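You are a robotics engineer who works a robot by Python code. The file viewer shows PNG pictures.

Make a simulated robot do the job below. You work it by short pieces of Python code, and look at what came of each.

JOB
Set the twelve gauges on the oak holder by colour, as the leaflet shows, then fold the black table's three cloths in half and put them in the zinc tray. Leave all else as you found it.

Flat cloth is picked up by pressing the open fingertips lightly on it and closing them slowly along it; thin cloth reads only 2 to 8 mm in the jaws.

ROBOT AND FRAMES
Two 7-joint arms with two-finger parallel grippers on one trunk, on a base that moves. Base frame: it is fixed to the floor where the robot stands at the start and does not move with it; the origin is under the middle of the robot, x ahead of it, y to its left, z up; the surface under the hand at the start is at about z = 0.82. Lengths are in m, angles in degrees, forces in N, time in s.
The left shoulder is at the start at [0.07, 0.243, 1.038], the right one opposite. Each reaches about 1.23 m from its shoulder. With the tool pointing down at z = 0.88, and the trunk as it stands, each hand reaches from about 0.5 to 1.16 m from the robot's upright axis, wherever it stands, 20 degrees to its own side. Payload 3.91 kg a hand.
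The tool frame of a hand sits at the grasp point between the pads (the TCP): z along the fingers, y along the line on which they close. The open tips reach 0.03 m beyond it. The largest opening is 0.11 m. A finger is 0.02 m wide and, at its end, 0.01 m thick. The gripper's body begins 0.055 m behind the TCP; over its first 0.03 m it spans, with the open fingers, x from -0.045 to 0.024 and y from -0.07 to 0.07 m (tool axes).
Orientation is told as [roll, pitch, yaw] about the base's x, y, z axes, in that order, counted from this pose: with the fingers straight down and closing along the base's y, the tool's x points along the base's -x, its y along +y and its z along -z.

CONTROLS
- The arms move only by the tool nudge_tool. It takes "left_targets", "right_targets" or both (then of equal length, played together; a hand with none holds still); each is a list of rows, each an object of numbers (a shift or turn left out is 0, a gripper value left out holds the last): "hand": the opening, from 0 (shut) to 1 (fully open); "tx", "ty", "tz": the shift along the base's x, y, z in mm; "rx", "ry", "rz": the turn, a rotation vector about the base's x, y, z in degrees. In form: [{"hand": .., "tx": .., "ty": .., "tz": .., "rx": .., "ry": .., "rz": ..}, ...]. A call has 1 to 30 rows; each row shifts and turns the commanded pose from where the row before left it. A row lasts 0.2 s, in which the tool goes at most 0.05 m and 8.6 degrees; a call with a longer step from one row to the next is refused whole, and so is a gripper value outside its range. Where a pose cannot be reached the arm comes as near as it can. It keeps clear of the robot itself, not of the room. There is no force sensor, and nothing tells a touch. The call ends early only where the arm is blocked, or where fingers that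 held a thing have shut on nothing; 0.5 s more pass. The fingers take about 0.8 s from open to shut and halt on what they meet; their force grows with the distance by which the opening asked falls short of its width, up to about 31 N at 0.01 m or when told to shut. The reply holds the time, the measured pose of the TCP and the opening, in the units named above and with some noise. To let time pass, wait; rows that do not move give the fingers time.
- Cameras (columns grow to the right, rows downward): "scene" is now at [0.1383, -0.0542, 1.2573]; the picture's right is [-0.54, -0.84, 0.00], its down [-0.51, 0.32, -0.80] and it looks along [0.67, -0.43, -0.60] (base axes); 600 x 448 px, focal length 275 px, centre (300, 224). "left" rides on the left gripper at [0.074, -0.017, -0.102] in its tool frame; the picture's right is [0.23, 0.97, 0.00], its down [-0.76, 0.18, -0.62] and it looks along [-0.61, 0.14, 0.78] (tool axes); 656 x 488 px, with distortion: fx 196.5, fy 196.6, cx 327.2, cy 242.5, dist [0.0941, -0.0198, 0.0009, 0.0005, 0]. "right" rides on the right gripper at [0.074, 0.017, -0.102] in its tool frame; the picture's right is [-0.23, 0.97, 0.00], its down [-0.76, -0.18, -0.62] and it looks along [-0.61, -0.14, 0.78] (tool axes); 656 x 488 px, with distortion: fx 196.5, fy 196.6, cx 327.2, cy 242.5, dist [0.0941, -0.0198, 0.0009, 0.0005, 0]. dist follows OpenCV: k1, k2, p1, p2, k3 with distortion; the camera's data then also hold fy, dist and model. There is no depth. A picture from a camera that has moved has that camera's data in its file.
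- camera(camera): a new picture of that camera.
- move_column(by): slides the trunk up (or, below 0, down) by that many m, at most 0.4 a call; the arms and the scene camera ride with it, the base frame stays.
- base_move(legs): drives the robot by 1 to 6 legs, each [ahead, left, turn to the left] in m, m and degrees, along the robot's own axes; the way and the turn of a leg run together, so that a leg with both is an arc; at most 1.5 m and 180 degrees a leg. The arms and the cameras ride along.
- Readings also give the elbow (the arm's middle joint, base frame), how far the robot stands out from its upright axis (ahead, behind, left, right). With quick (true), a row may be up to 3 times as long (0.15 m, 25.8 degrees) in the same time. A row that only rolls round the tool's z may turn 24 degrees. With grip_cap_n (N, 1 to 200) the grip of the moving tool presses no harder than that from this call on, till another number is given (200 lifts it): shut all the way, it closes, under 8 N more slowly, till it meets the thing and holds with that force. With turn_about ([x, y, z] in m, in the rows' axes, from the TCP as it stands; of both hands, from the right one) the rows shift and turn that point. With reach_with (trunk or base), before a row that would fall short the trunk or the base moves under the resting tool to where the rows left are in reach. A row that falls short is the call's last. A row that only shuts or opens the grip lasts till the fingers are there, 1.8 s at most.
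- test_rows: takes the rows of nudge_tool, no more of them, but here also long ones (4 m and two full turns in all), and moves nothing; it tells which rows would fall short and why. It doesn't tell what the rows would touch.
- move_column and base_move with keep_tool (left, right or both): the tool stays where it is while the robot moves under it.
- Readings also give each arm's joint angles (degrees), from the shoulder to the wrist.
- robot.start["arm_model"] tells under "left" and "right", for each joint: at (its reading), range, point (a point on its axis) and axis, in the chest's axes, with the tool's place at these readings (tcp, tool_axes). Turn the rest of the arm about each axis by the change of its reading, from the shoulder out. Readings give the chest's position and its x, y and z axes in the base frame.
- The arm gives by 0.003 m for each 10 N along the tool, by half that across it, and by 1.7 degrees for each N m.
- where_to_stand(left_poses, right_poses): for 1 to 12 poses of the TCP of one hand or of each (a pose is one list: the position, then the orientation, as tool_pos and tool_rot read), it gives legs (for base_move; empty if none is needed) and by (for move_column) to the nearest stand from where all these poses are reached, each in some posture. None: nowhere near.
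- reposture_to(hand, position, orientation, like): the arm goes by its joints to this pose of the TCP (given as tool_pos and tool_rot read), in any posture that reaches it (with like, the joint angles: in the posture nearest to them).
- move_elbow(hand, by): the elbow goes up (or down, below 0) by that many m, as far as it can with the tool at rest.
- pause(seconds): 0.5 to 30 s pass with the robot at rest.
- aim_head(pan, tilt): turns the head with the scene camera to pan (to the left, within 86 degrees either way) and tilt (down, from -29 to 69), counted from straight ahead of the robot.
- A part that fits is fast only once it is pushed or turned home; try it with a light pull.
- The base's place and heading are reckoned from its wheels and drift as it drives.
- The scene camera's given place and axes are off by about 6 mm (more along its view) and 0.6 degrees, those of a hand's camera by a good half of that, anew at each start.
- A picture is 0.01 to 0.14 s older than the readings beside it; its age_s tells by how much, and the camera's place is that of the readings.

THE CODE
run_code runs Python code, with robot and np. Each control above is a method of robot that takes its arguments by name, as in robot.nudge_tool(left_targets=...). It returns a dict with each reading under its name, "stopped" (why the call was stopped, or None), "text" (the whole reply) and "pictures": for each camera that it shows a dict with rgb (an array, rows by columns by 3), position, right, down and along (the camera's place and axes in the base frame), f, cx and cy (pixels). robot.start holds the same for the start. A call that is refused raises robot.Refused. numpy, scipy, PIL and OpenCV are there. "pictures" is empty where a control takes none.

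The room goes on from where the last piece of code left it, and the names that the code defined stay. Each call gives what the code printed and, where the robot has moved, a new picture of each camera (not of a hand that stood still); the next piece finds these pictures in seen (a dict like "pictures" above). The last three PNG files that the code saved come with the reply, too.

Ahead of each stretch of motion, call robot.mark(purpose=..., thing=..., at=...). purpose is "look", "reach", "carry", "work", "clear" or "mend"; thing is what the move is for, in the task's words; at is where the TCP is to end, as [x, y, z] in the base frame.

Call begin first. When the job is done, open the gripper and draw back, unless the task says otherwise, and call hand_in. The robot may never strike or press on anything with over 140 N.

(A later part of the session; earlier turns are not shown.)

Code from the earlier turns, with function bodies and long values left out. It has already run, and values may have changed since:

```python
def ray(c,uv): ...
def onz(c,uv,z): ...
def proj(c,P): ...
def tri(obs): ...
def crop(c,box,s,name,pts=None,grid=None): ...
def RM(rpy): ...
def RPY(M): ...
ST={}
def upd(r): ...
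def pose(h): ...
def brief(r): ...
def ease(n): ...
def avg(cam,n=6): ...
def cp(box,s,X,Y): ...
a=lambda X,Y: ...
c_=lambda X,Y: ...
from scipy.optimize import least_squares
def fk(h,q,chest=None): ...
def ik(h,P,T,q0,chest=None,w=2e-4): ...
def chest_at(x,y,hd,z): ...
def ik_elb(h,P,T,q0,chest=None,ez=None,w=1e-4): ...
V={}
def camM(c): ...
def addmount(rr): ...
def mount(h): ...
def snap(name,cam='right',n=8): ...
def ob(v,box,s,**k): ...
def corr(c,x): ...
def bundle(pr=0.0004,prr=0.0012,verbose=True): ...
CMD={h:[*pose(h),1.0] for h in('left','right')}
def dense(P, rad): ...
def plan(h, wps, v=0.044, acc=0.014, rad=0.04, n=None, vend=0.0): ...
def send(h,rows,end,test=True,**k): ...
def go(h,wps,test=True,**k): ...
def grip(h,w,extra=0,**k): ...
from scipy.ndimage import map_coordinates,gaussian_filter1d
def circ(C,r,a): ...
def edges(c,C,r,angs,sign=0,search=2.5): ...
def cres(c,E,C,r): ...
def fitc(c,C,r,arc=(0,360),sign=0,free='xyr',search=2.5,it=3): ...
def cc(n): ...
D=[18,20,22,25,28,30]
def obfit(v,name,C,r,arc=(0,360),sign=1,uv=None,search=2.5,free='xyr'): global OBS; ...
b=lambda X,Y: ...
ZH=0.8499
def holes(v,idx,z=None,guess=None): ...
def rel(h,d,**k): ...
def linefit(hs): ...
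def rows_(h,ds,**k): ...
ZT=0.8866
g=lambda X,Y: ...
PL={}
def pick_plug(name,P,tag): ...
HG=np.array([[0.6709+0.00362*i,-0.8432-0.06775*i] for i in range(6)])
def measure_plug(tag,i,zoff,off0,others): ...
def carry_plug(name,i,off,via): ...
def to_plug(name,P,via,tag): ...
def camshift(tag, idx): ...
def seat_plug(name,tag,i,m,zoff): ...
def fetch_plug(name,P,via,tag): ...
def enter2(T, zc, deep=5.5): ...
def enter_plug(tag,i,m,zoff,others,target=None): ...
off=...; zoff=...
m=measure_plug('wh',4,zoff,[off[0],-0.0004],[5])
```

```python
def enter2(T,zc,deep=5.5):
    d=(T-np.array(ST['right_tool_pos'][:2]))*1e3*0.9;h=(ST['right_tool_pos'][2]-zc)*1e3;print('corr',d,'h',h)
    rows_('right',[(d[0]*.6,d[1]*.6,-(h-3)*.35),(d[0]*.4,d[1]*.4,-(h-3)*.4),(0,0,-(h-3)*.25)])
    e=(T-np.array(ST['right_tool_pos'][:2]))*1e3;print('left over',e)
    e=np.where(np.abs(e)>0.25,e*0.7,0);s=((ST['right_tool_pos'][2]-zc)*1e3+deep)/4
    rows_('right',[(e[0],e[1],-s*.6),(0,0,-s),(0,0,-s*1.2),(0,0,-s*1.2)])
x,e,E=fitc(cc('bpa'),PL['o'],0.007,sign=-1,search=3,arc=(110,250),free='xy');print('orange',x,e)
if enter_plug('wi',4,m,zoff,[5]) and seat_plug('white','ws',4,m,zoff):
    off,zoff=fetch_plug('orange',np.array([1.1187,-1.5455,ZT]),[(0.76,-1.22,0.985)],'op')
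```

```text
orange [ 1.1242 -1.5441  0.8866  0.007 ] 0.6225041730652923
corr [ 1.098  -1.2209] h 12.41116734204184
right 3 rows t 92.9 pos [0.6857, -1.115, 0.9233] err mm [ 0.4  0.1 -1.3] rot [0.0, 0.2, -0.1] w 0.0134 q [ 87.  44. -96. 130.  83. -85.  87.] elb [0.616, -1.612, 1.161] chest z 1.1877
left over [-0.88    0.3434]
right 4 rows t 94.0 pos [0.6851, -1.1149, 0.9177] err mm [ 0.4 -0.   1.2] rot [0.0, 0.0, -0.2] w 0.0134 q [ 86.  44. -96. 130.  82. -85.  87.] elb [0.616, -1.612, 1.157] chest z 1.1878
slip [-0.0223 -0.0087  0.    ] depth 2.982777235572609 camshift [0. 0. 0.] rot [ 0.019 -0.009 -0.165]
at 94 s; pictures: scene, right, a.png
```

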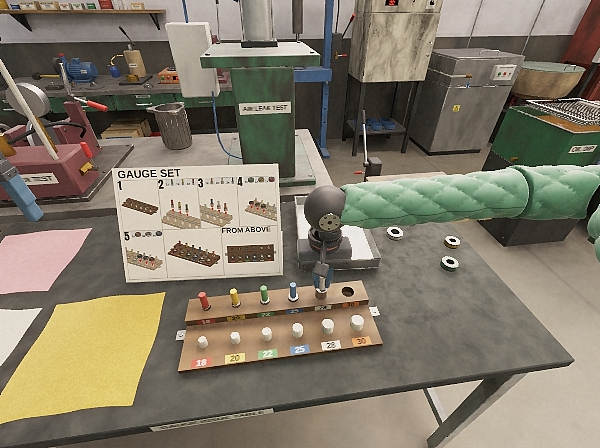

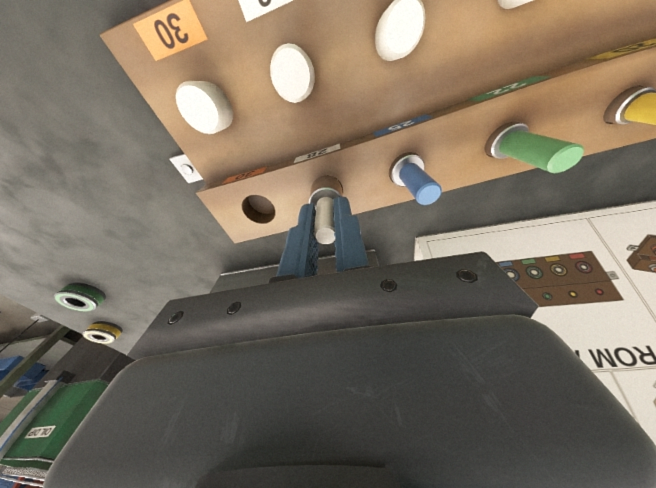

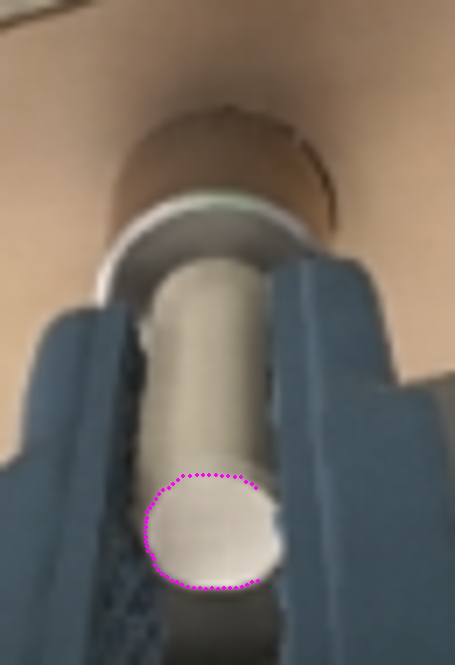

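```python
PG0=np.array([[0.5925+0.0036*i,-0.8474-0.06775*i] for i in range(6)])
# rough triangulation of pegs from hand-picked centres
print(tri([(cc('yh'),(295,74)),(cc('gh'),(393,33)),(cc('r5'),(216.5,111))]))
print(tri([(cc('wh'),(293,77)),(cc('bh'),(207,108)),(cc('gh'),(133,131))]))
crop(V['wh'],(170,0,440,150),5,'a.png',grid=10)
```

```text
(array([ 0.5948, -0.9159,  0.848 ]), [array([-1.6,  0.6]), array([ 1. , -0.7]), array([ 0.9, -0.1])])
(array([ 0.6047, -1.1191,  0.8489]), [array([-0.5, -0.2]), array([1.1, 0. ]), array([-0.6,  0.2])])
at 94 s; pictures: a.png
```

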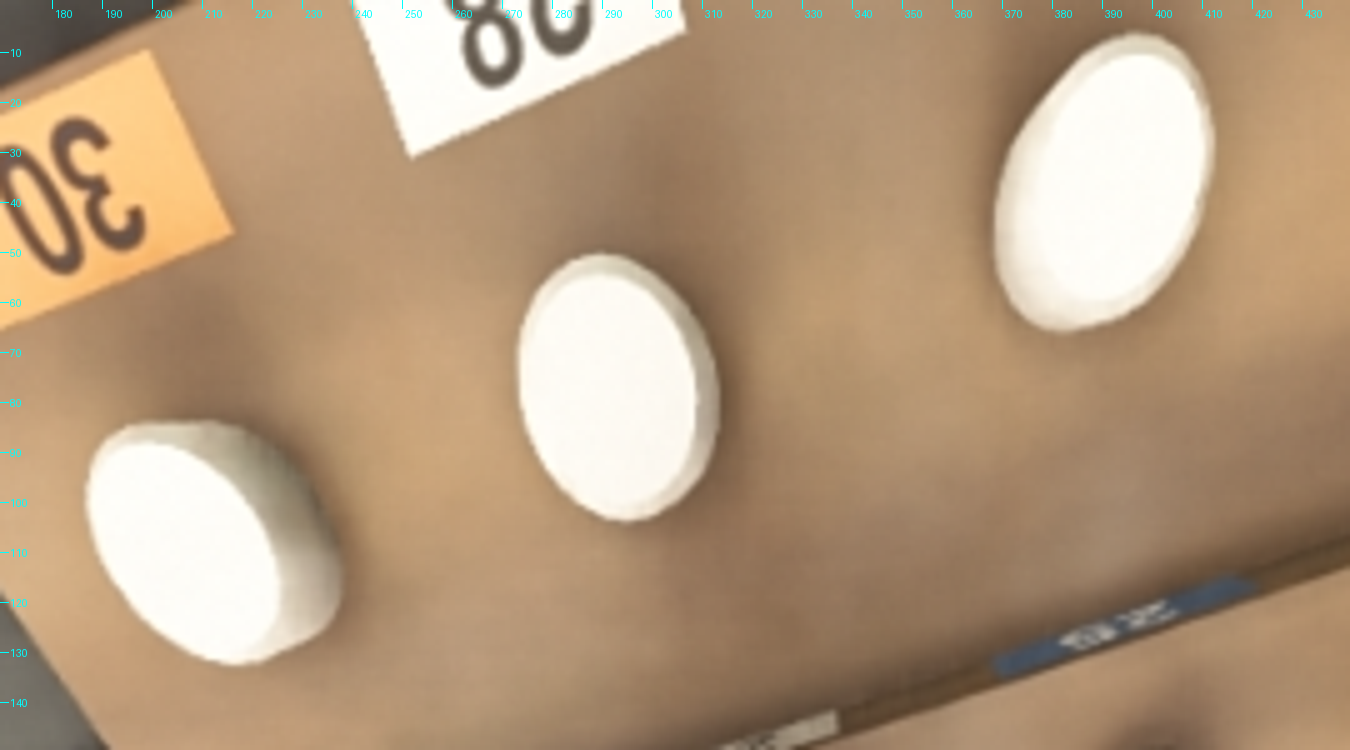

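```python
from scipy.spatial import ConvexHull
def sil_pts(c,circles,n=120):
    a=np.arange(n)*360/n
    return np.concatenate([proj(c,circ(C,r,a)) for C,r in circles])
def sil_edges(c,circles,search=2.5,chan=None,sign=-1,step=2.0):
    P=sil_pts(c,circles);H=P[ConvexHull(P).vertices];H=np.r_[H,H[:1]]
    s=np.r_[0,np.cumsum(np.linalg.norm(np.diff(H,axis=0),axis=1))];ss=np.arange(0,s[-1],step)
    f=lambda t:np.stack([np.interp(t%s[-1],s,H[:,k]) for k in(0,1)],1)
    Q=f(ss);t=f(ss+.7)-f(ss-.7);nn=np.stack([t[:,1],-t[:,0]],1);nn/=np.linalg.norm(nn,axis=1,keepdims=True);nn*=np.sign(np.sum(nn*(Q-H.mean(0)),1))[:,None]
    im=c['rgb'].astype(float)@np.array(chan if chan is not None else [0,0,1.]);u=np.arange(-search-1,search+1.01,.1);out=[]
    for q,n_ in zip(Q,nn):
        z=q+u[:,None]*n_
        if z.min()<1 or z[:,0].max()>im.shape[1]-2 or z[:,1].max()>im.shape[0]-2: continue
        g=sign*gaussian_filter1d(map_coordinates(im,[z[:,1],z[:,0]],order=1),5,order=1,mode='nearest')*10
        i=10+np.argmax(g[10:-10])
        if 10<i<len(u)-11 and g[i]>2: out.append((*(q+u[i]*n_),*n_))
    return np.array(out)
def sil_res(c,circles,E):
    P=sil_pts(c,circles);return np.sum(E[:,:2]*E[:,2:],1)-(E[:,2:]@P.T).max(1)
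def pegm(x,y,R,zt,ch,zb=0.829): return [((x,y,zb),R),((x,y,zt-ch),R),((x,y,zt),R-ch)]
PG=np.array([[0.5945+0.00362*(i-1),-0.9155-0.06775*(i-1)] for i in range(6)]);PG[:,0]+=0.0
use=[('r5',0),('r5',1),('r5',2),('r5',3),('yh',0),('yh',1),('yh',2),('yh',3),('gh',1),('gh',2),('gh',3),('gh',4),('gh',5),('bh',2),('bh',3),('bh',4),('bh',5),('wh',3),('wh',4),('wh',5)]
x=np.r_[PG.ravel(),np.array(D)/2000-0.0003,0.851,0.0015,0.829]
def pm(x,i,dx=np.zeros(3)): return [(np.array(C)+dx,r) for C,r in pegm(x[2*i],x[2*i+1],x[12+i],x[18],x[19],x[20])]
CC={v:cc(v) for v,_ in use}
for it,srch in enumerate((5,2.5,1.5)):
    Es=[sil_edges(CC[v],pm(x,i),srch) for v,i in use]
    s=least_squares(lambda x:np.concatenate([sil_res(CC[v],pm(x,i),E) for (v,i),E in zip(use,Es)]),x,x_scale=1e-3,loss='soft_l1',f_scale=0.3,diff_step=None);x=s.x
    print(np.sqrt(np.mean(s.fun**2)))
PEG=x.copy();PG=x[:12].reshape(6,2);print(PG,x[12:18]*2000,x[18:]);print(PG-HG)
def pegshift(tag,idx,free=3):
    c=cc(tag);d=np.zeros(3)
    for srch in(3,1.5):
        Es=[sil_edges(c,pm(PEG,i,d),srch) for i in idx]
        s=least_squares(lambda y:np.concatenate([sil_res(c,pm(PEG,i,np.r_[y,np.zeros(3-free)]),E) for i,E in zip(idx,Es)]),d[:free],x_scale=1e-3,loss='soft_l1',f_scale=0.3);d=np.r_[s.x,np.zeros(3-free)]
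    return d*1e3,np.sqrt(np.mean(s.fun**2))
for t in('bh','bi','wh','wi'): print(t,pegshift(t,[3,4,5]))
```

```text
0.8995815833710247
0.5919215525595115
0.4022992984679609
[[ 0.5914 -0.8476]
 [ 0.595  -0.9155]
 [ 0.5986 -0.9834]
 [ 0.6022 -1.0515]
 [ 0.6058 -1.1194]
 [ 0.6094 -1.1875]] [17.1525 19.1278 21.0844 24.0621 27.0907 29.0879] [0.8605 0.0122 0.831 ]
[[-0.0795 -0.0044]
 [-0.0795 -0.0045]
 [-0.0796 -0.0047]
 [-0.0796 -0.0051]
 [-0.0796 -0.0052]
 [-0.0796 -0.0056]]
bh (array([-0.1062,  0.0929,  0.171 ]), np.float64(0.37454851294321445))
bi (array([-0.0366,  0.2492,  0.0828]), np.float64(0.40080882034224374))
wh (array([-0.0694, -0.017 , -0.2943]), np.float64(0.28844742259898365))
wi (array([ 0.1217,  0.2681, -0.6915]), np.float64(0.28422081996974646))
at 94 s; pictures: none, as the robot has not moved
```

```python
def seat_plug(name,tag,i,m,zoff,dy=0):
    zs=0.8991-zoff
    rel('right',(0,dy,(zs-CMD['right'][0][2])*1e3),v=0.008,acc=0.005)
    P=CMD['right'][0]
    assert ST['right_tool_pos'][2]-zs<0.0025
    robot.mark(purpose="clear",thing=name+" plug gauge",at=[float(P[0]),float(P[1]),0.97])
    grip('right',0.04);snap(tag);c=cc(tag)
    xt,e,Et=fitc(c,[*HG[i],0.899],0.0065,sign=-1,free='yz');print('top after release',xt,e)
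    crop(c,(295,160,360,255),6,'b.png',pts=Et[:,:2])
    return abs(xt[2]-0.899)<0.003
if seat_plug('white','ws',4,m,zoff,0.3):
    off,zoff=fetch_plug('orange',np.array([1.1187,-1.5455,ZT]),[(0.76,-1.22,0.985)],'op')
```

```text
right 4 rows t 95.1 pos [0.6851, -1.1151, 0.8995] err mm [ 0.4 -0.5 -0.4] rot [0.1, -0.1, -0.2] w 0.0134 q [ 85.  44. -96. 130.  80. -84.  87.] elb [0.615, -1.612, 1.147] chest z 1.1877
right 1 rows t 95.9 pos [0.684, -1.1151, 0.8992] err mm [-0.7 -0.5 -0.7] rot [0.0, 0.0, -0.2] w 0.0406 q [ 85.  44. -97. 130.  80. -84.  87.] elb [0.615, -1.611, 1.147] chest z 1.1877
top after release [ 0.6854 -1.1153  0.8997  0.0065] 0.4623982996914995
right 21 rows t 100.7 pos [1.119, -1.5457, 0.8871] err mm [ 0.6 -0.5 -0.9] rot [0.0, 0.0, -0.2] w 0.0406 q [ 85.  44. -93.  55.  90. -82.  12.] elb [0.617, -1.61, 1.149] chest z 1.1883
top [ 1.1199 -1.5466  0.8866  0.0065] 0.2512126885830654 offset [ 0.9354 -0.7904 -0.6339]
right 1 rows t 101.4 pos [1.1192, -1.5462, 0.8867] err mm [ 0.8 -1.  -1.3] rot [0.0, 0.0, -0.2] w 0.0137 q [ 85.  44. -93.  54.  90. -82.  12.] elb [0.617, -1.61, 1.149] chest z 1.1883
at 101 s; pictures: scene, right, b.png, c.png
```

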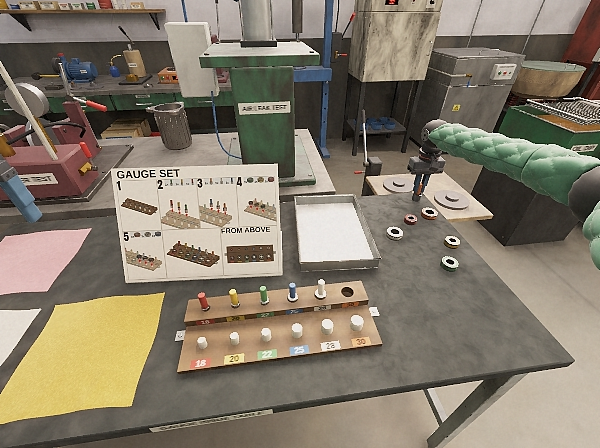

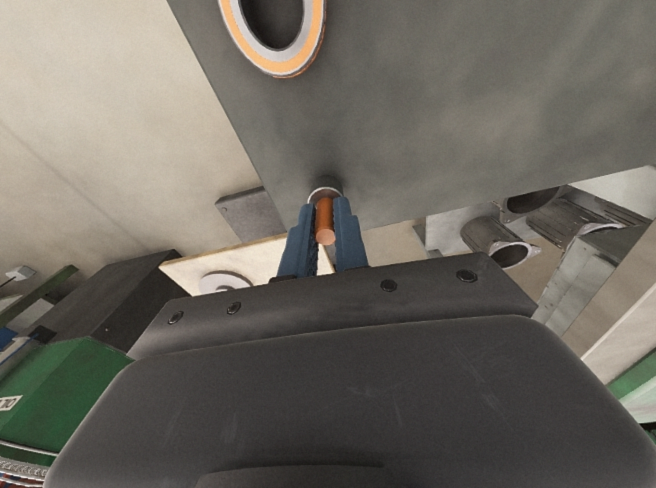

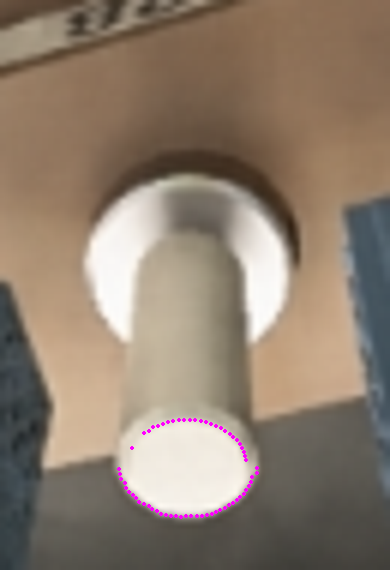

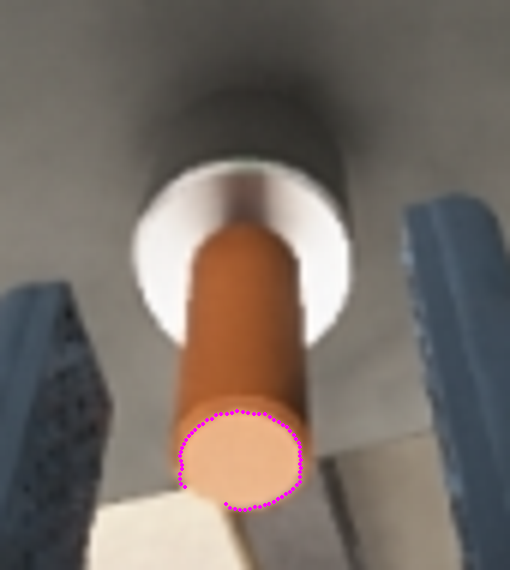

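```python
HG[:,1]+=np.array([0,0,-0.0002,-0.0004,-0.0007,-0.0008])
carry_plug('orange',5,off,[(0.82,-1.3,0.995)])
m=measure_plug('oh',5,zoff,[off[0],-0.0004],[]);print(zoff,HG[5],pegshift('oh',[3,4,5]))
```

```text
right 20 rows t 105.8 pos [0.6881, -1.1823, 0.9327] err mm [ 0.   0.2 -1.3] rot [0.0, 0.0, -0.2] w 0.0137 q [ 87.  52. -95. 132.  84. -86.  81.] elb [0.562, -1.669, 1.168] chest z 1.1874
own hole [ 0.6885 -1.1825  0.8499  0.0153] 0.22347519873188315 30
top off [ 1.0773 -0.5129 -0.4087] 0.2271933741553835
mid off [  0.7685  -0.658  -44.1087] 0.18289098022760872
bot off [  0.8096  -0.3094 -70.4087] 0.20435075638649342 13
tcp [ 0.6881 -1.1823  0.9327] cmd [ 0.6881 -1.1825  0.934 ] height 0.012417560463662602
-0.00040870019550254266 [ 0.689  -1.1827] (array([-0.0334,  0.451 , -1.2444]), np.float64(0.2362768874655095))
at 106 s; pictures: scene, right, a.png
```

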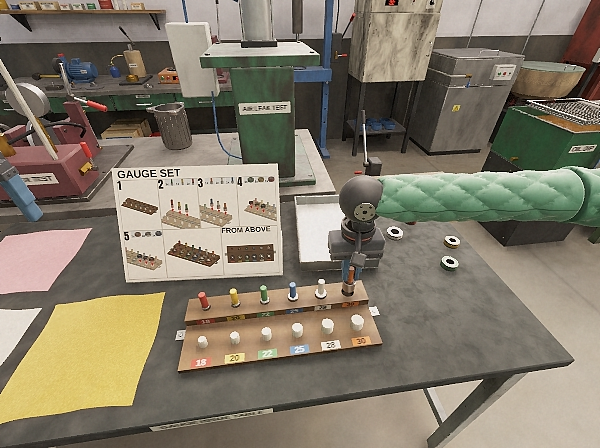

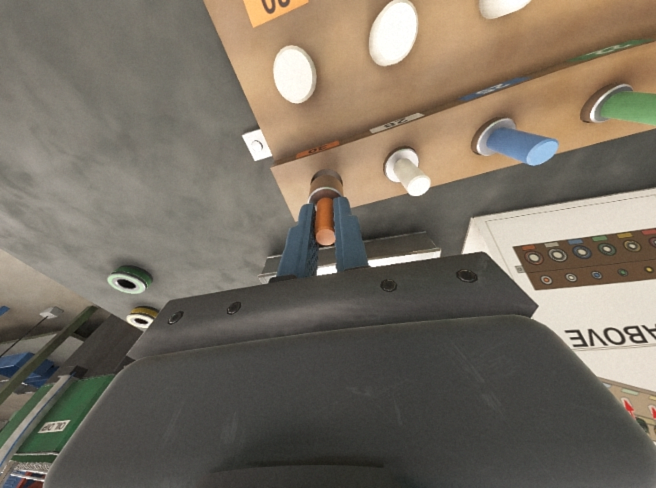

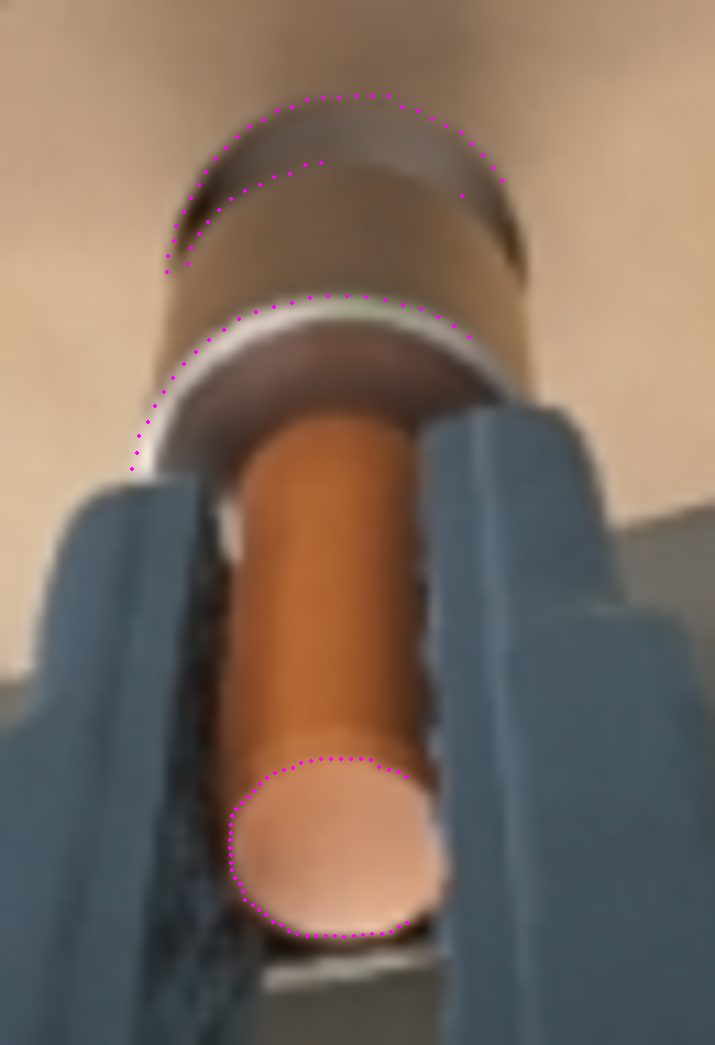

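```python
def enter2(T,zc,deep=6.5):
    d=(T-np.array(ST['right_tool_pos'][:2]))*1e3*0.7;h=(ST['right_tool_pos'][2]-zc)*1e3;print('corr',d,'h',h)
    rows_('right',[(d[0]*.6,d[1]*.6,-(h-3)*.35),(d[0]*.4,d[1]*.4,-(h-3)*.4),(0,0,-(h-3)*.25)])
    e=(T-np.array(ST['right_tool_pos'][:2]))*1e3;print('left over',e)
    e=np.where(np.abs(e)>0.25,e*0.7,0);s=((CMD['right'][0][2]-zc)*1e3+deep)/4
    rows_('right',[(e[0],e[1],-s*.6),(0,0,-s),(0,0,-s*1.2),(0,0,-s*1.2)])
ok=enter_plug('oi',5,m,zoff,[],target=(0.6879,-1.1821));ps=pegshift('oi',[3,4,5]);print(ok,ps)
if ok and ps[0][2]>-2: print(seat_plug('orange','os',5,m,zoff))
crop(V['r10'],(95,0,265,170),6,'c.png',grid=10)
```

```text
corr [-0.14  0.14] h 12.391299804497491
right 3 rows t 106.7 pos [0.6884, -1.1828, 0.924] err mm [ 0.5 -0.5 -0.6] rot [-0.1, 0.0, -0.2] w 0.0137 q [ 86.  52. -95. 132.  83. -85.  81.] elb [0.562, -1.669, 1.163] chest z 1.1874
left over [-0.5  0.7]
right 4 rows t 107.8 pos [0.6885, -1.1821, 0.9131] err mm [ 0.9 -0.3 -0.7] rot [-0.1, 0.0, -0.2] w 0.0137 q [ 86.  52. -97. 132.  82. -84.  81.] elb [0.564, -1.667, 1.161] chest z 1.1874
slip [ 0.0336 -0.0421  0.    ] depth 7.225566611068213 camshift [0. 0. 0.] rot [-0.1251 -0.0359 -0.1839]
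True (array([ 0.0022,  0.3937, -1.091 ]), np.float64(0.24033490553988093))
right 4 rows t 108.8 pos [0.6883, -1.182, 0.9] err mm [ 0.7 -0.2  0.5] rot [0.0, -0.2, -0.2] w 0.0137 q [ 85.  52. -97. 132.  80. -84.  81.] elb [0.563, -1.667, 1.154] chest z 1.1874
right 1 rows t 109.4 pos [0.6879, -1.182, 0.8989] err mm [ 0.3 -0.2 -0.6] rot [-0.1, -0.2, -0.2] w 0.0396 q [ 85.  52. -97. 131.  80. -84.  81.] elb [0.564, -1.667, 1.154] chest z 1.1874
top after release [ 0.689  -1.1822  0.8994  0.0065] 0.2717278730286144
True
at 109 s; pictures: scene, right, a.png, b.png, c.png
```

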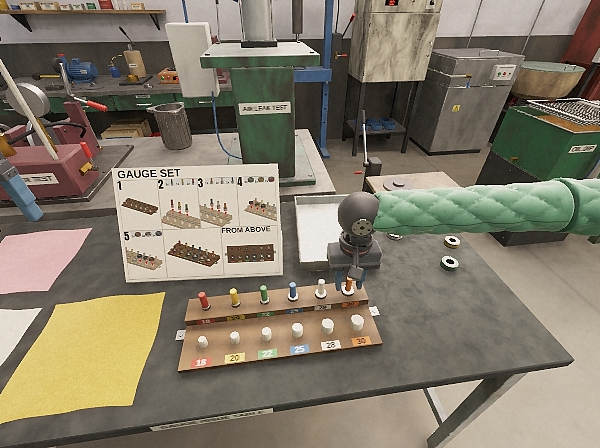

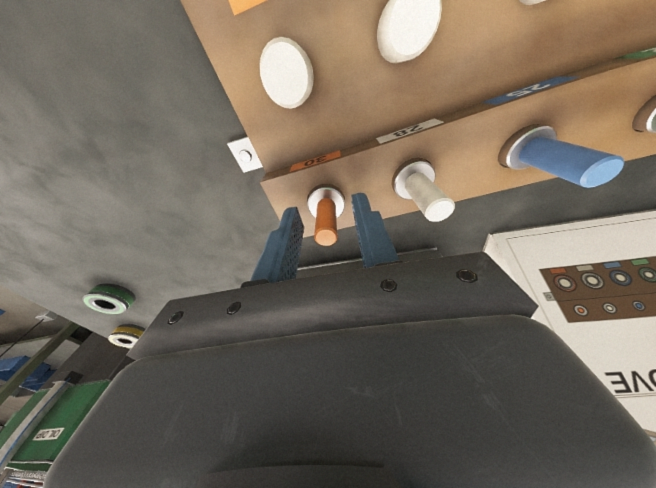

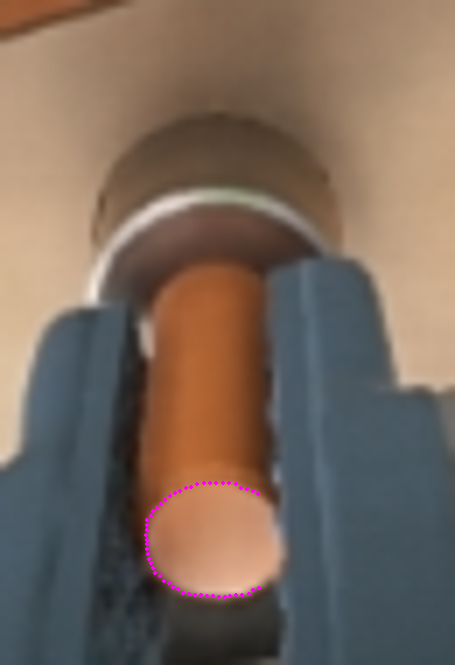

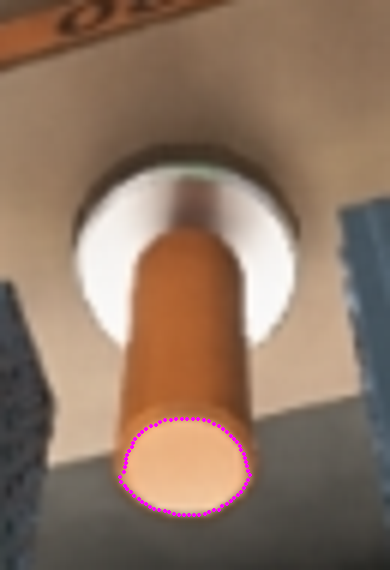

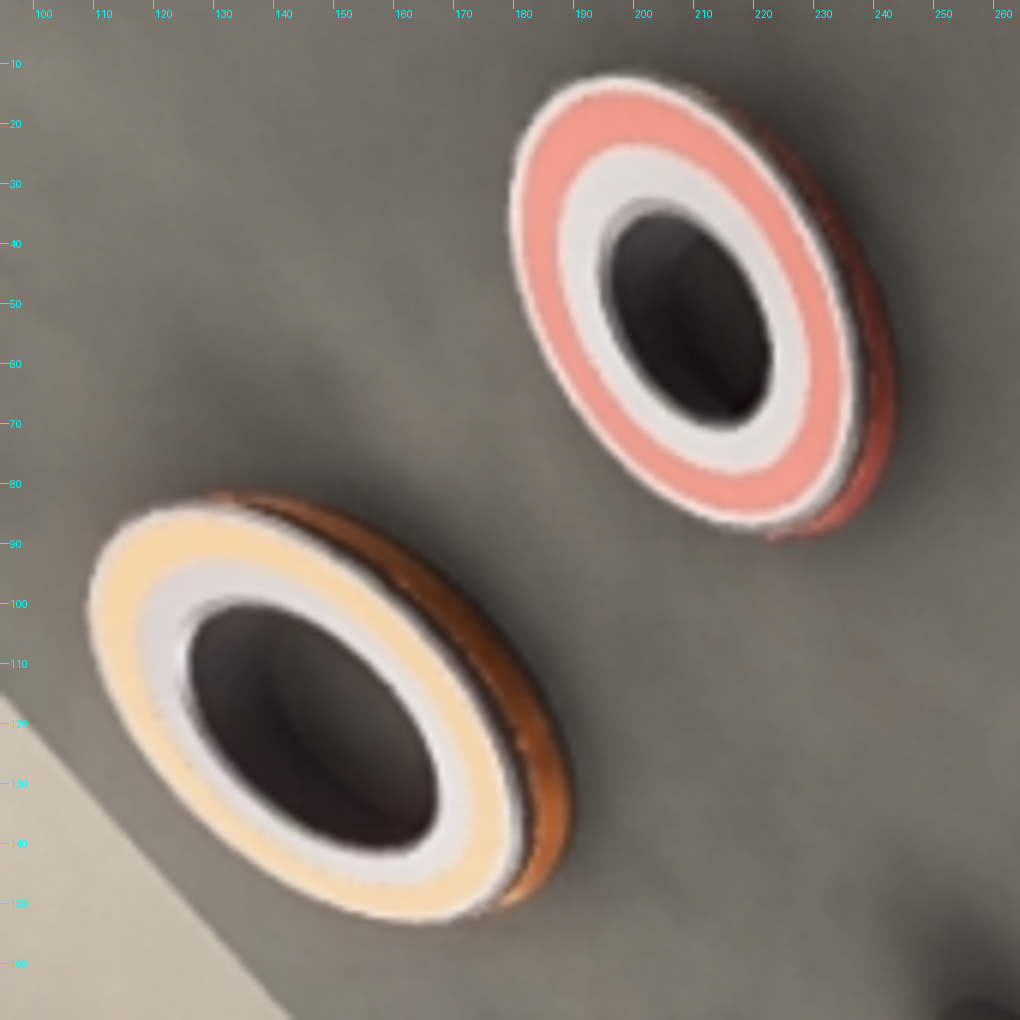

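```python
def multi_circle(views,C,r,sign,arcs=None,search=3):
    x=np.r_[C,r];cs=[cc(v) for v in views]
    for it in range(3):
        Es=[]
        for k,c in enumerate(cs):
            arc=(0,360) if arcs is None or arcs[k] is None else arcs[k]
            Es.append(fitc(c,x[:3],x[3],arc,sign,'xy',search)[2])
        s=least_squares(lambda y:np.concatenate([cres(c,E,y[:3],y[3]) for c,E in zip(cs,Es)]),x,x_scale=1e-3,loss='soft_l1',f_scale=0.3);x=s.x
    return x,np.sqrt(np.mean(s.fun**2))
print(tri([(cc('r10'),(209.5,52.5)),(cc('ypa'),(168.5,45)),(cc('r0'),cp((330,0),4.5,313,1113))]))
print(tri([(cc('r10'),(147.5,121)),(cc('ypa'),(93,137)),(cc('bpa'),(201,119)),(cc('r0'),cp((330,0),4.5,189,1164))]))
Pr=tri([(cc('r10'),(209.5,52.5)),(cc('r0'),cp((330,0),4.5,313,1113))])[0];Po=tri([(cc('r10'),(147.5,121)),(cc('ypa'),(93,137)),(cc('bpa'),(201,119))])[0]
xo,e=multi_circle(['r10','ypa','bpa'],[*Po[:2],0.833],0.015,1);print('orange bore',xo,e)
xr,e=multi_circle(['r10','ypa','bpa'],[*Pr[:2],xo[2]],0.009,1,search=5);print('red bore',xr,e)
for n,x,R in(('o',xo,0.027),('r',xr,0.02)):
    for v in('r10','ypa','bpa'):
        print(n,v,fitc(cc(v),x[:3],R,sign=-1,search=5)[:2])
use+= [('oh',4),('oh',5),('oi',4),('oi',5),('os',4),('os',5),('r6',0),('r6',1),('r6',2),('r9',0),('r9',1),('r9',2),('ys',0),('ys',1),('ys',2),('gs',1),('gs',2),('gs',3),('bs',2),('bs',3),('bs',4),('ws',3),('ws',4),('ws',5)]
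CC={v:cc(v) for v,_ in use}
x=PEG.copy();x[18]=0.8505;x[19]=0.0015
for it,srch in enumerate((2.5,1.5)):
    Es=[sil_edges(CC[v],pm(x,i),srch) for v,i in use]
    s=least_squares(lambda x:np.concatenate([sil_res(CC[v],pm(x,i),E) for (v,i),E in zip(use,Es)]+[[(x[19]-0.0015)/0.0001]]),x,x_scale=1e-3,loss='soft_l1',f_scale=0.3,bounds=([-9]*19+[0.0005,-9],[9]*19+[0.003,9]));x=s.x
    print(np.sqrt(np.mean(s.fun**2)))
print(x[:12].reshape(6,2),x[12:18]*2000,x[18:]);PEG2=x.copy()
crop(V['os'],(70,270,170,360),9,'a.png',grid=10)
crop(V['os'],(240,0,460,125),6,'b.png',grid=10,pts=np.r_[sil_pts(cc('os'),pm(x,5),40),sil_pts(cc('os'),pm(x,4),40)])
```

```text
(array([ 0.9868, -1.4697,  0.8346]), [array([-0.7, -0.9]), array([0.9, 1.6]), array([ 0.1, -0. ])])
(array([ 1.0141, -1.5484,  0.8348]), [array([-1.3, -0.6]), array([0.3, 0.5]), array([0.8, 1.5]), array([ 0.1, -0.3])])
orange bore [ 1.0152 -1.5482  0.8345  0.015 ] 0.5852076474071758
red bore [ 0.9876 -1.4701  0.8332  0.0093] 0.6415729716190719
o r10 (array([ 1.0153, -1.5492,  0.8345,  0.0253]), 0.41806713066628437)
o ypa (array([ 1.015 , -1.5492,  0.8345,  0.0251]), 0.14889544306710106)
o bpa (array([ 1.0151, -1.5489,  0.8345,  0.0251]), 0.16326325584515156)
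r r10 (array([ 0.9873, -1.4704,  0.8332,  0.0194]), 0.30532618743247886)
r ypa (array([ 0.9869, -1.4706,  0.8332,  0.0192]), 0.18141977400707973)
r bpa (array([ 0.9869, -1.4696,  0.8332,  0.0193]), 0.42510687202426906)
0.5535507273993631
0.40247623309309866
[[ 0.5913 -0.8475]
 [ 0.595  -0.9154]
 [ 0.5985 -0.9834]
 [ 0.6022 -1.0513]
 [ 0.6057 -1.1192]
 [ 0.6094 -1.1869]] [17.0765 19.0613 21.0079 24.0257 26.9721 28.9558] [0.8501 0.0015 0.8306]
at 109 s; pictures: a.png, b.png
```

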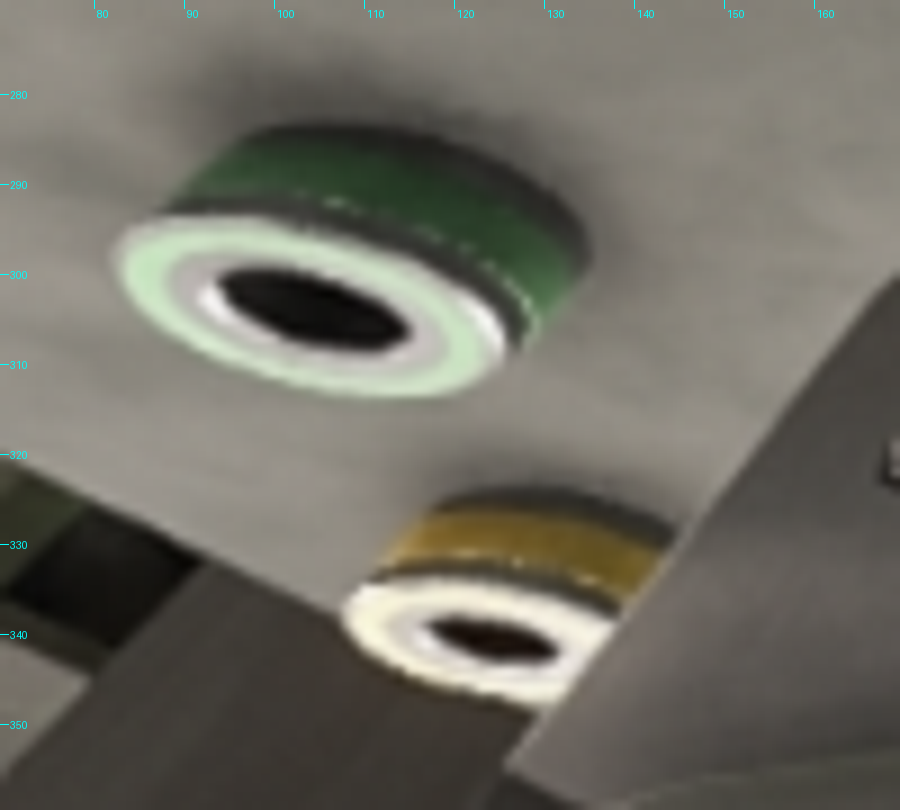

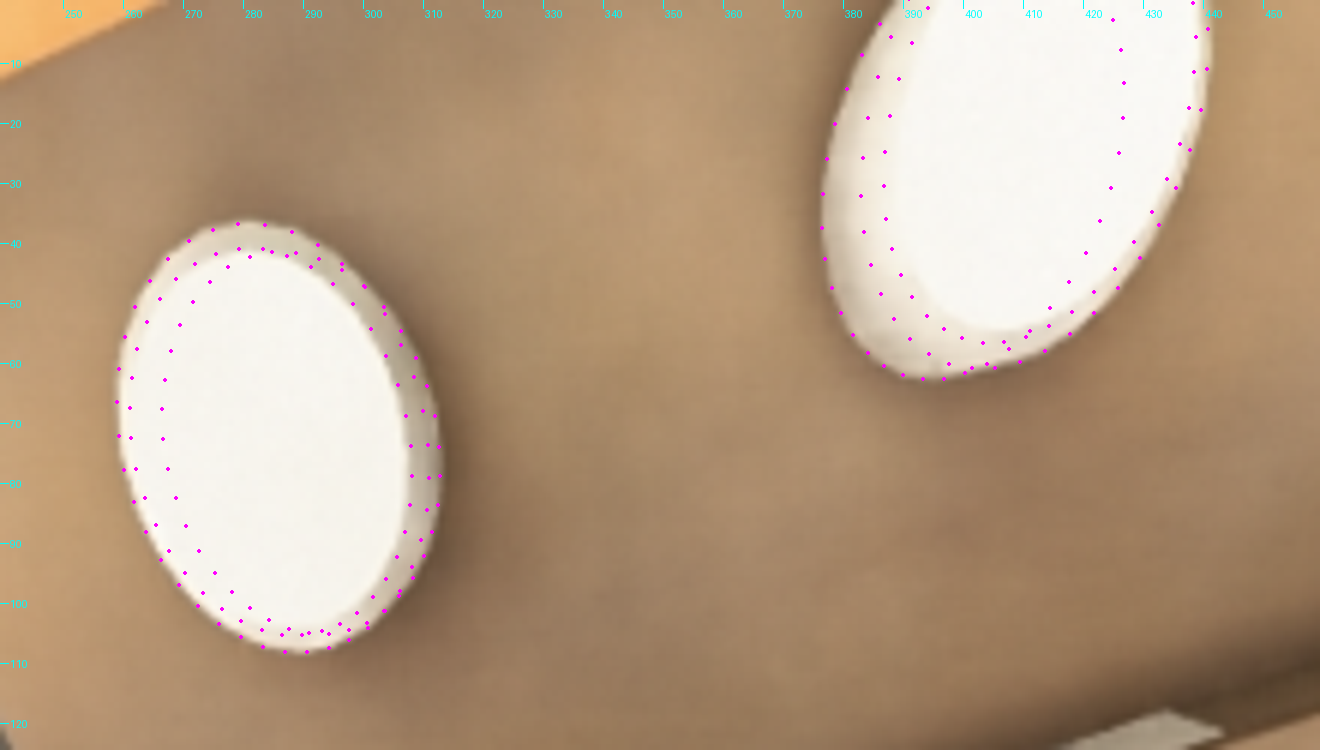

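```python
PEG=PEG2.copy();PEG[18]=0.8506;PEG[19]=0.002;PG=PEG[:12].reshape(6,2).copy()
ZR=0.8338;ZG=0.8495
RG=dict(red=(0.9871,-1.4703),yellow=(0.8667,-1.5524),green=(0.7755,-1.4997),blue=(1.058,-0.944),white=(0.921,-1.388),orange=(1.0151,-1.549))
NAMES=list(RG)
def to_ring(i,via,tag,zup=0.975):
    P=RG[NAMES[i]];Q=CMD['right'][0];T=np.array([P[0]-0.0003,P[1]+0.0004,ZG]);w=D[i]/1000+0.021+0.024
    robot.mark(purpose="reach",thing=NAMES[i]+" ring gauge",at=[float(t) for t in T])
    go('right',[((Q[0],Q[1],zup),)]+[(v,) for v in via]+[((T[0],T[1],0.93),None,w),(T,)],rad=[0.035]+[0.1]*len(via)+[0.04],acc=0.011)
    snap(tag);c=cc(tag)
    x,e,E=fitc(c,[*P,ZR],D[i]/2000+.0003,sign=1,search=4);print('bore',x,e,'off',(x[:3]-V[tag]['tcp'])*1e3)
    x2,e,E2=fitc(c,x[:3],D[i]/2000+.0103,sign=-1,search=2);print('outer',x2,e,'off',(x2[:3]-V[tag]['tcp'])*1e3)
    crop(c,(260,150,400,260),8,'c.png',pts=np.r_[E[:,:2],E2[:,:2]])
    return x,x2
xb,xo=to_ring(0,[(0.82,-1.31,0.97)],'rra')
```

```text
right 17 rows t 113.1 pos [0.9876, -1.4703, 0.8504] err mm [ 0.8 -0.4  0.9] rot [0.0, 0.0, -0.1] w 0.0624 q [ 83.  56. -96.  85.  87. -78.  31.] elb [0.539, -1.687, 1.148] chest z 1.1894
bore [ 0.9882 -1.47    0.8338  0.0098] 0.3350319869684647 off [  0.5925   0.2403 -16.7383]
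outer [ 0.9881 -1.4701  0.8338  0.0196] 0.4601211251541298 off [  0.5459   0.1287 -16.7383]
at 113 s; pictures: scene, right, c.png
```

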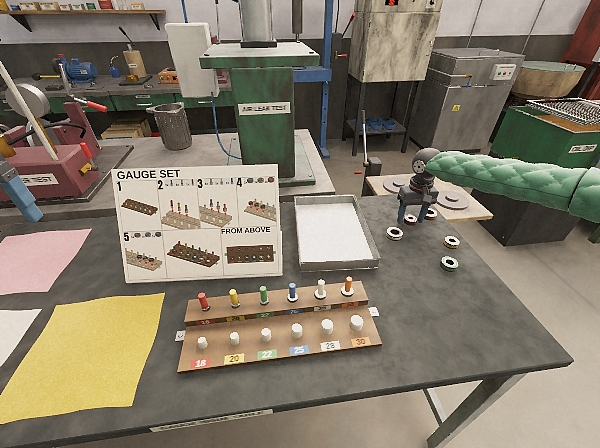

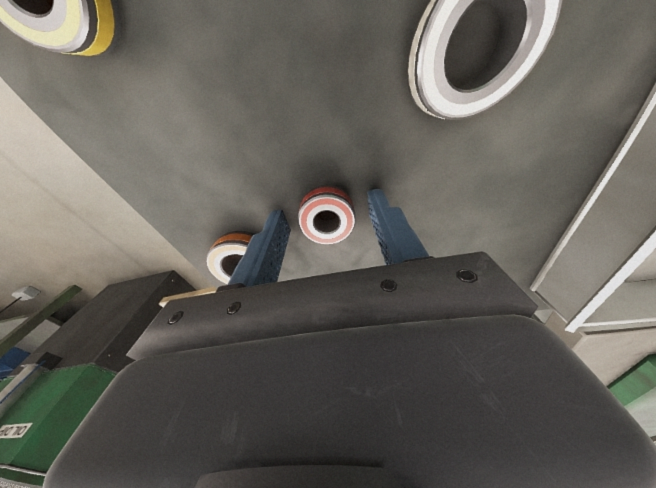

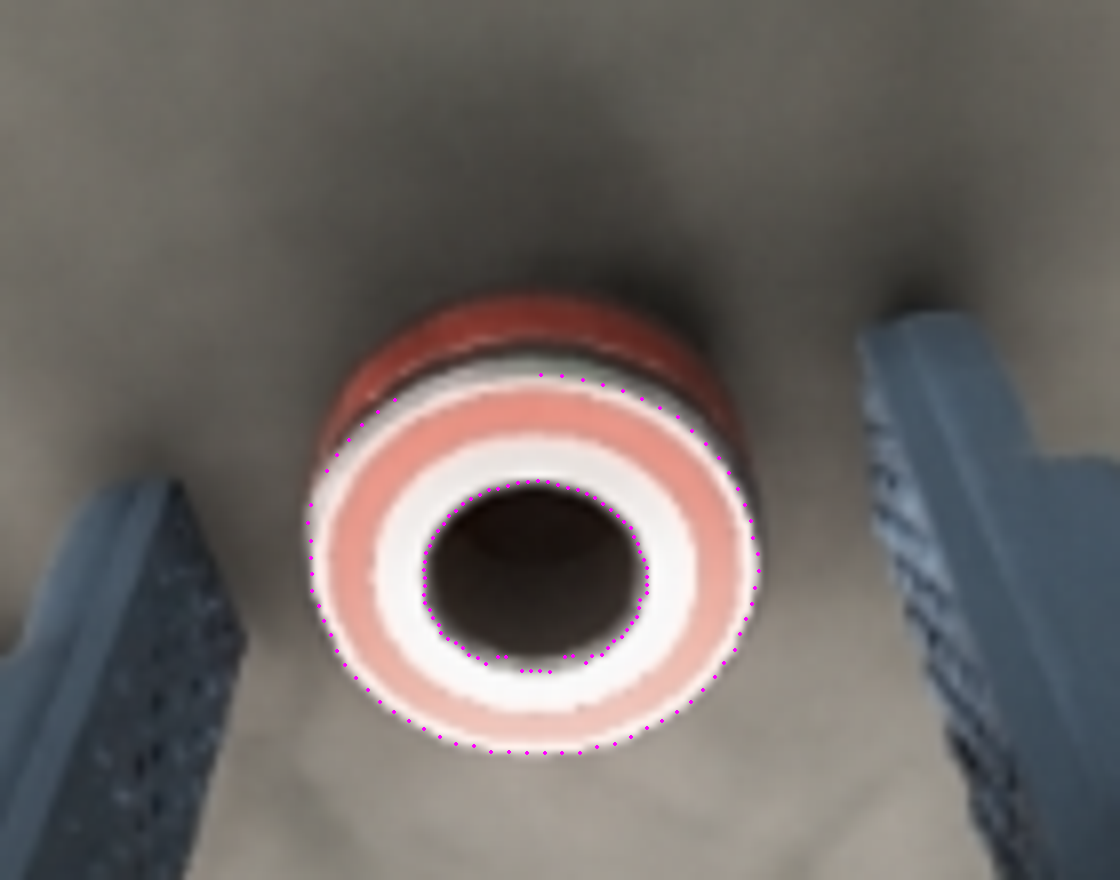

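```python
def ring_off(tag,i,off0,show=None):
    c=cc(tag);tcp=V[tag]['tcp'];C=tcp+off0
    x,e,E=fitc(c,C,D[i]/2000+.0008,arc=(80,280),sign=1,search=2.5,free='xy')
    x2,e2,E2=fitc(c,C,D[i]/2000+.0104,arc=(-45,45),sign=-1,search=2.5,free='xy')
    print(tag,'bore off',(x[:3]-tcp)*1e3,round(e,2),'far rim off',(x2[:3]-tcp)*1e3,round(e2,2))
    if show: crop(c,(230,130,430,265),6,show,pts=np.r_[E[:,:2],E2[:,:2]])
    return x[:3]-tcp
def carry_ring(i,off,via,zup=0.93):
    P=CMD['right'][0];H=PG[i]-off[:2]
    robot.mark(purpose="carry",thing=NAMES[i]+" ring gauge",at=[float(H[0]),float(H[1]),0.862])
    go('right',[((P[0],P[1],zup),)]+[(v,) for v in via]+[((H[0],H[1],0.96),),((H[0],H[1],0.893),)],rad=[0.04]+[0.1]*len(via)+[0.035],acc=0.011)
x,e,E=fitc(cc('rra'),[*RG['white'],ZR],0.0145,sign=1,search=8);print('white ring',x,e);RG['white']=tuple(x[:2])
off=ring_off('rra',0,xb[:3]-V['rra']['tcp'])
grip('right',0);snap('rrb');off[2]=ZR-V['rrb']['tcp'][2]
off=ring_off('rrb',0,off,'b.png')
carry_ring(0,off,[(0.72,-1.15,0.975)])
snap('rrh');off=ring_off('rrh',0,off,'a.png');ps=pegshift('rrh',[1,2,3]);print(ps,V['rrh']['tcp']+off,PG[0])
```

```text
white ring [ 0.9205 -1.3896  0.8338  0.0142] 0.4769298243256708
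rra bore off [  0.6176   0.2464 -16.7383] 0.13 far rim off [  0.8647   0.2082 -16.7383] 0.12
right 1 rows t 114.2 pos [0.9875, -1.4704, 0.8504] err mm [ 0.7 -0.5  0.9] rot [0.0, 0.0, -0.1] w 0.0394 q [ 83.  56. -96.  85.  87. -78.  31.] elb [0.539, -1.687, 1.147] chest z 1.1893
rrb bore off [  0.7103  -0.6171 -16.7123] 0.17 far rim off [  0.9489  -0.6629 -16.7123] 0.18
right 24 rows t 119.5 pos [0.5907, -0.8463, 0.8916] err mm [ 0.1  0.6 -1.4] rot [-0.1, -0.1, -0.1] w 0.0394 q [ 85.  11. -98. 121.  80. -85. 112.] elb [0.735, -1.325, 1.133] chest z 1.1876
rrh bore off [  0.3861  -0.5585 -16.7123] 0.26 far rim off [  1.1242  -0.7248 -16.7123] 0.15
(array([-0.551 ,  0.3506,  0.7731]), np.float64(0.42502702481515225)) [ 0.5911 -0.8469  0.8749] [ 0.5913 -0.8475]
at 119 s; pictures: scene, right, b.png, a.png
```

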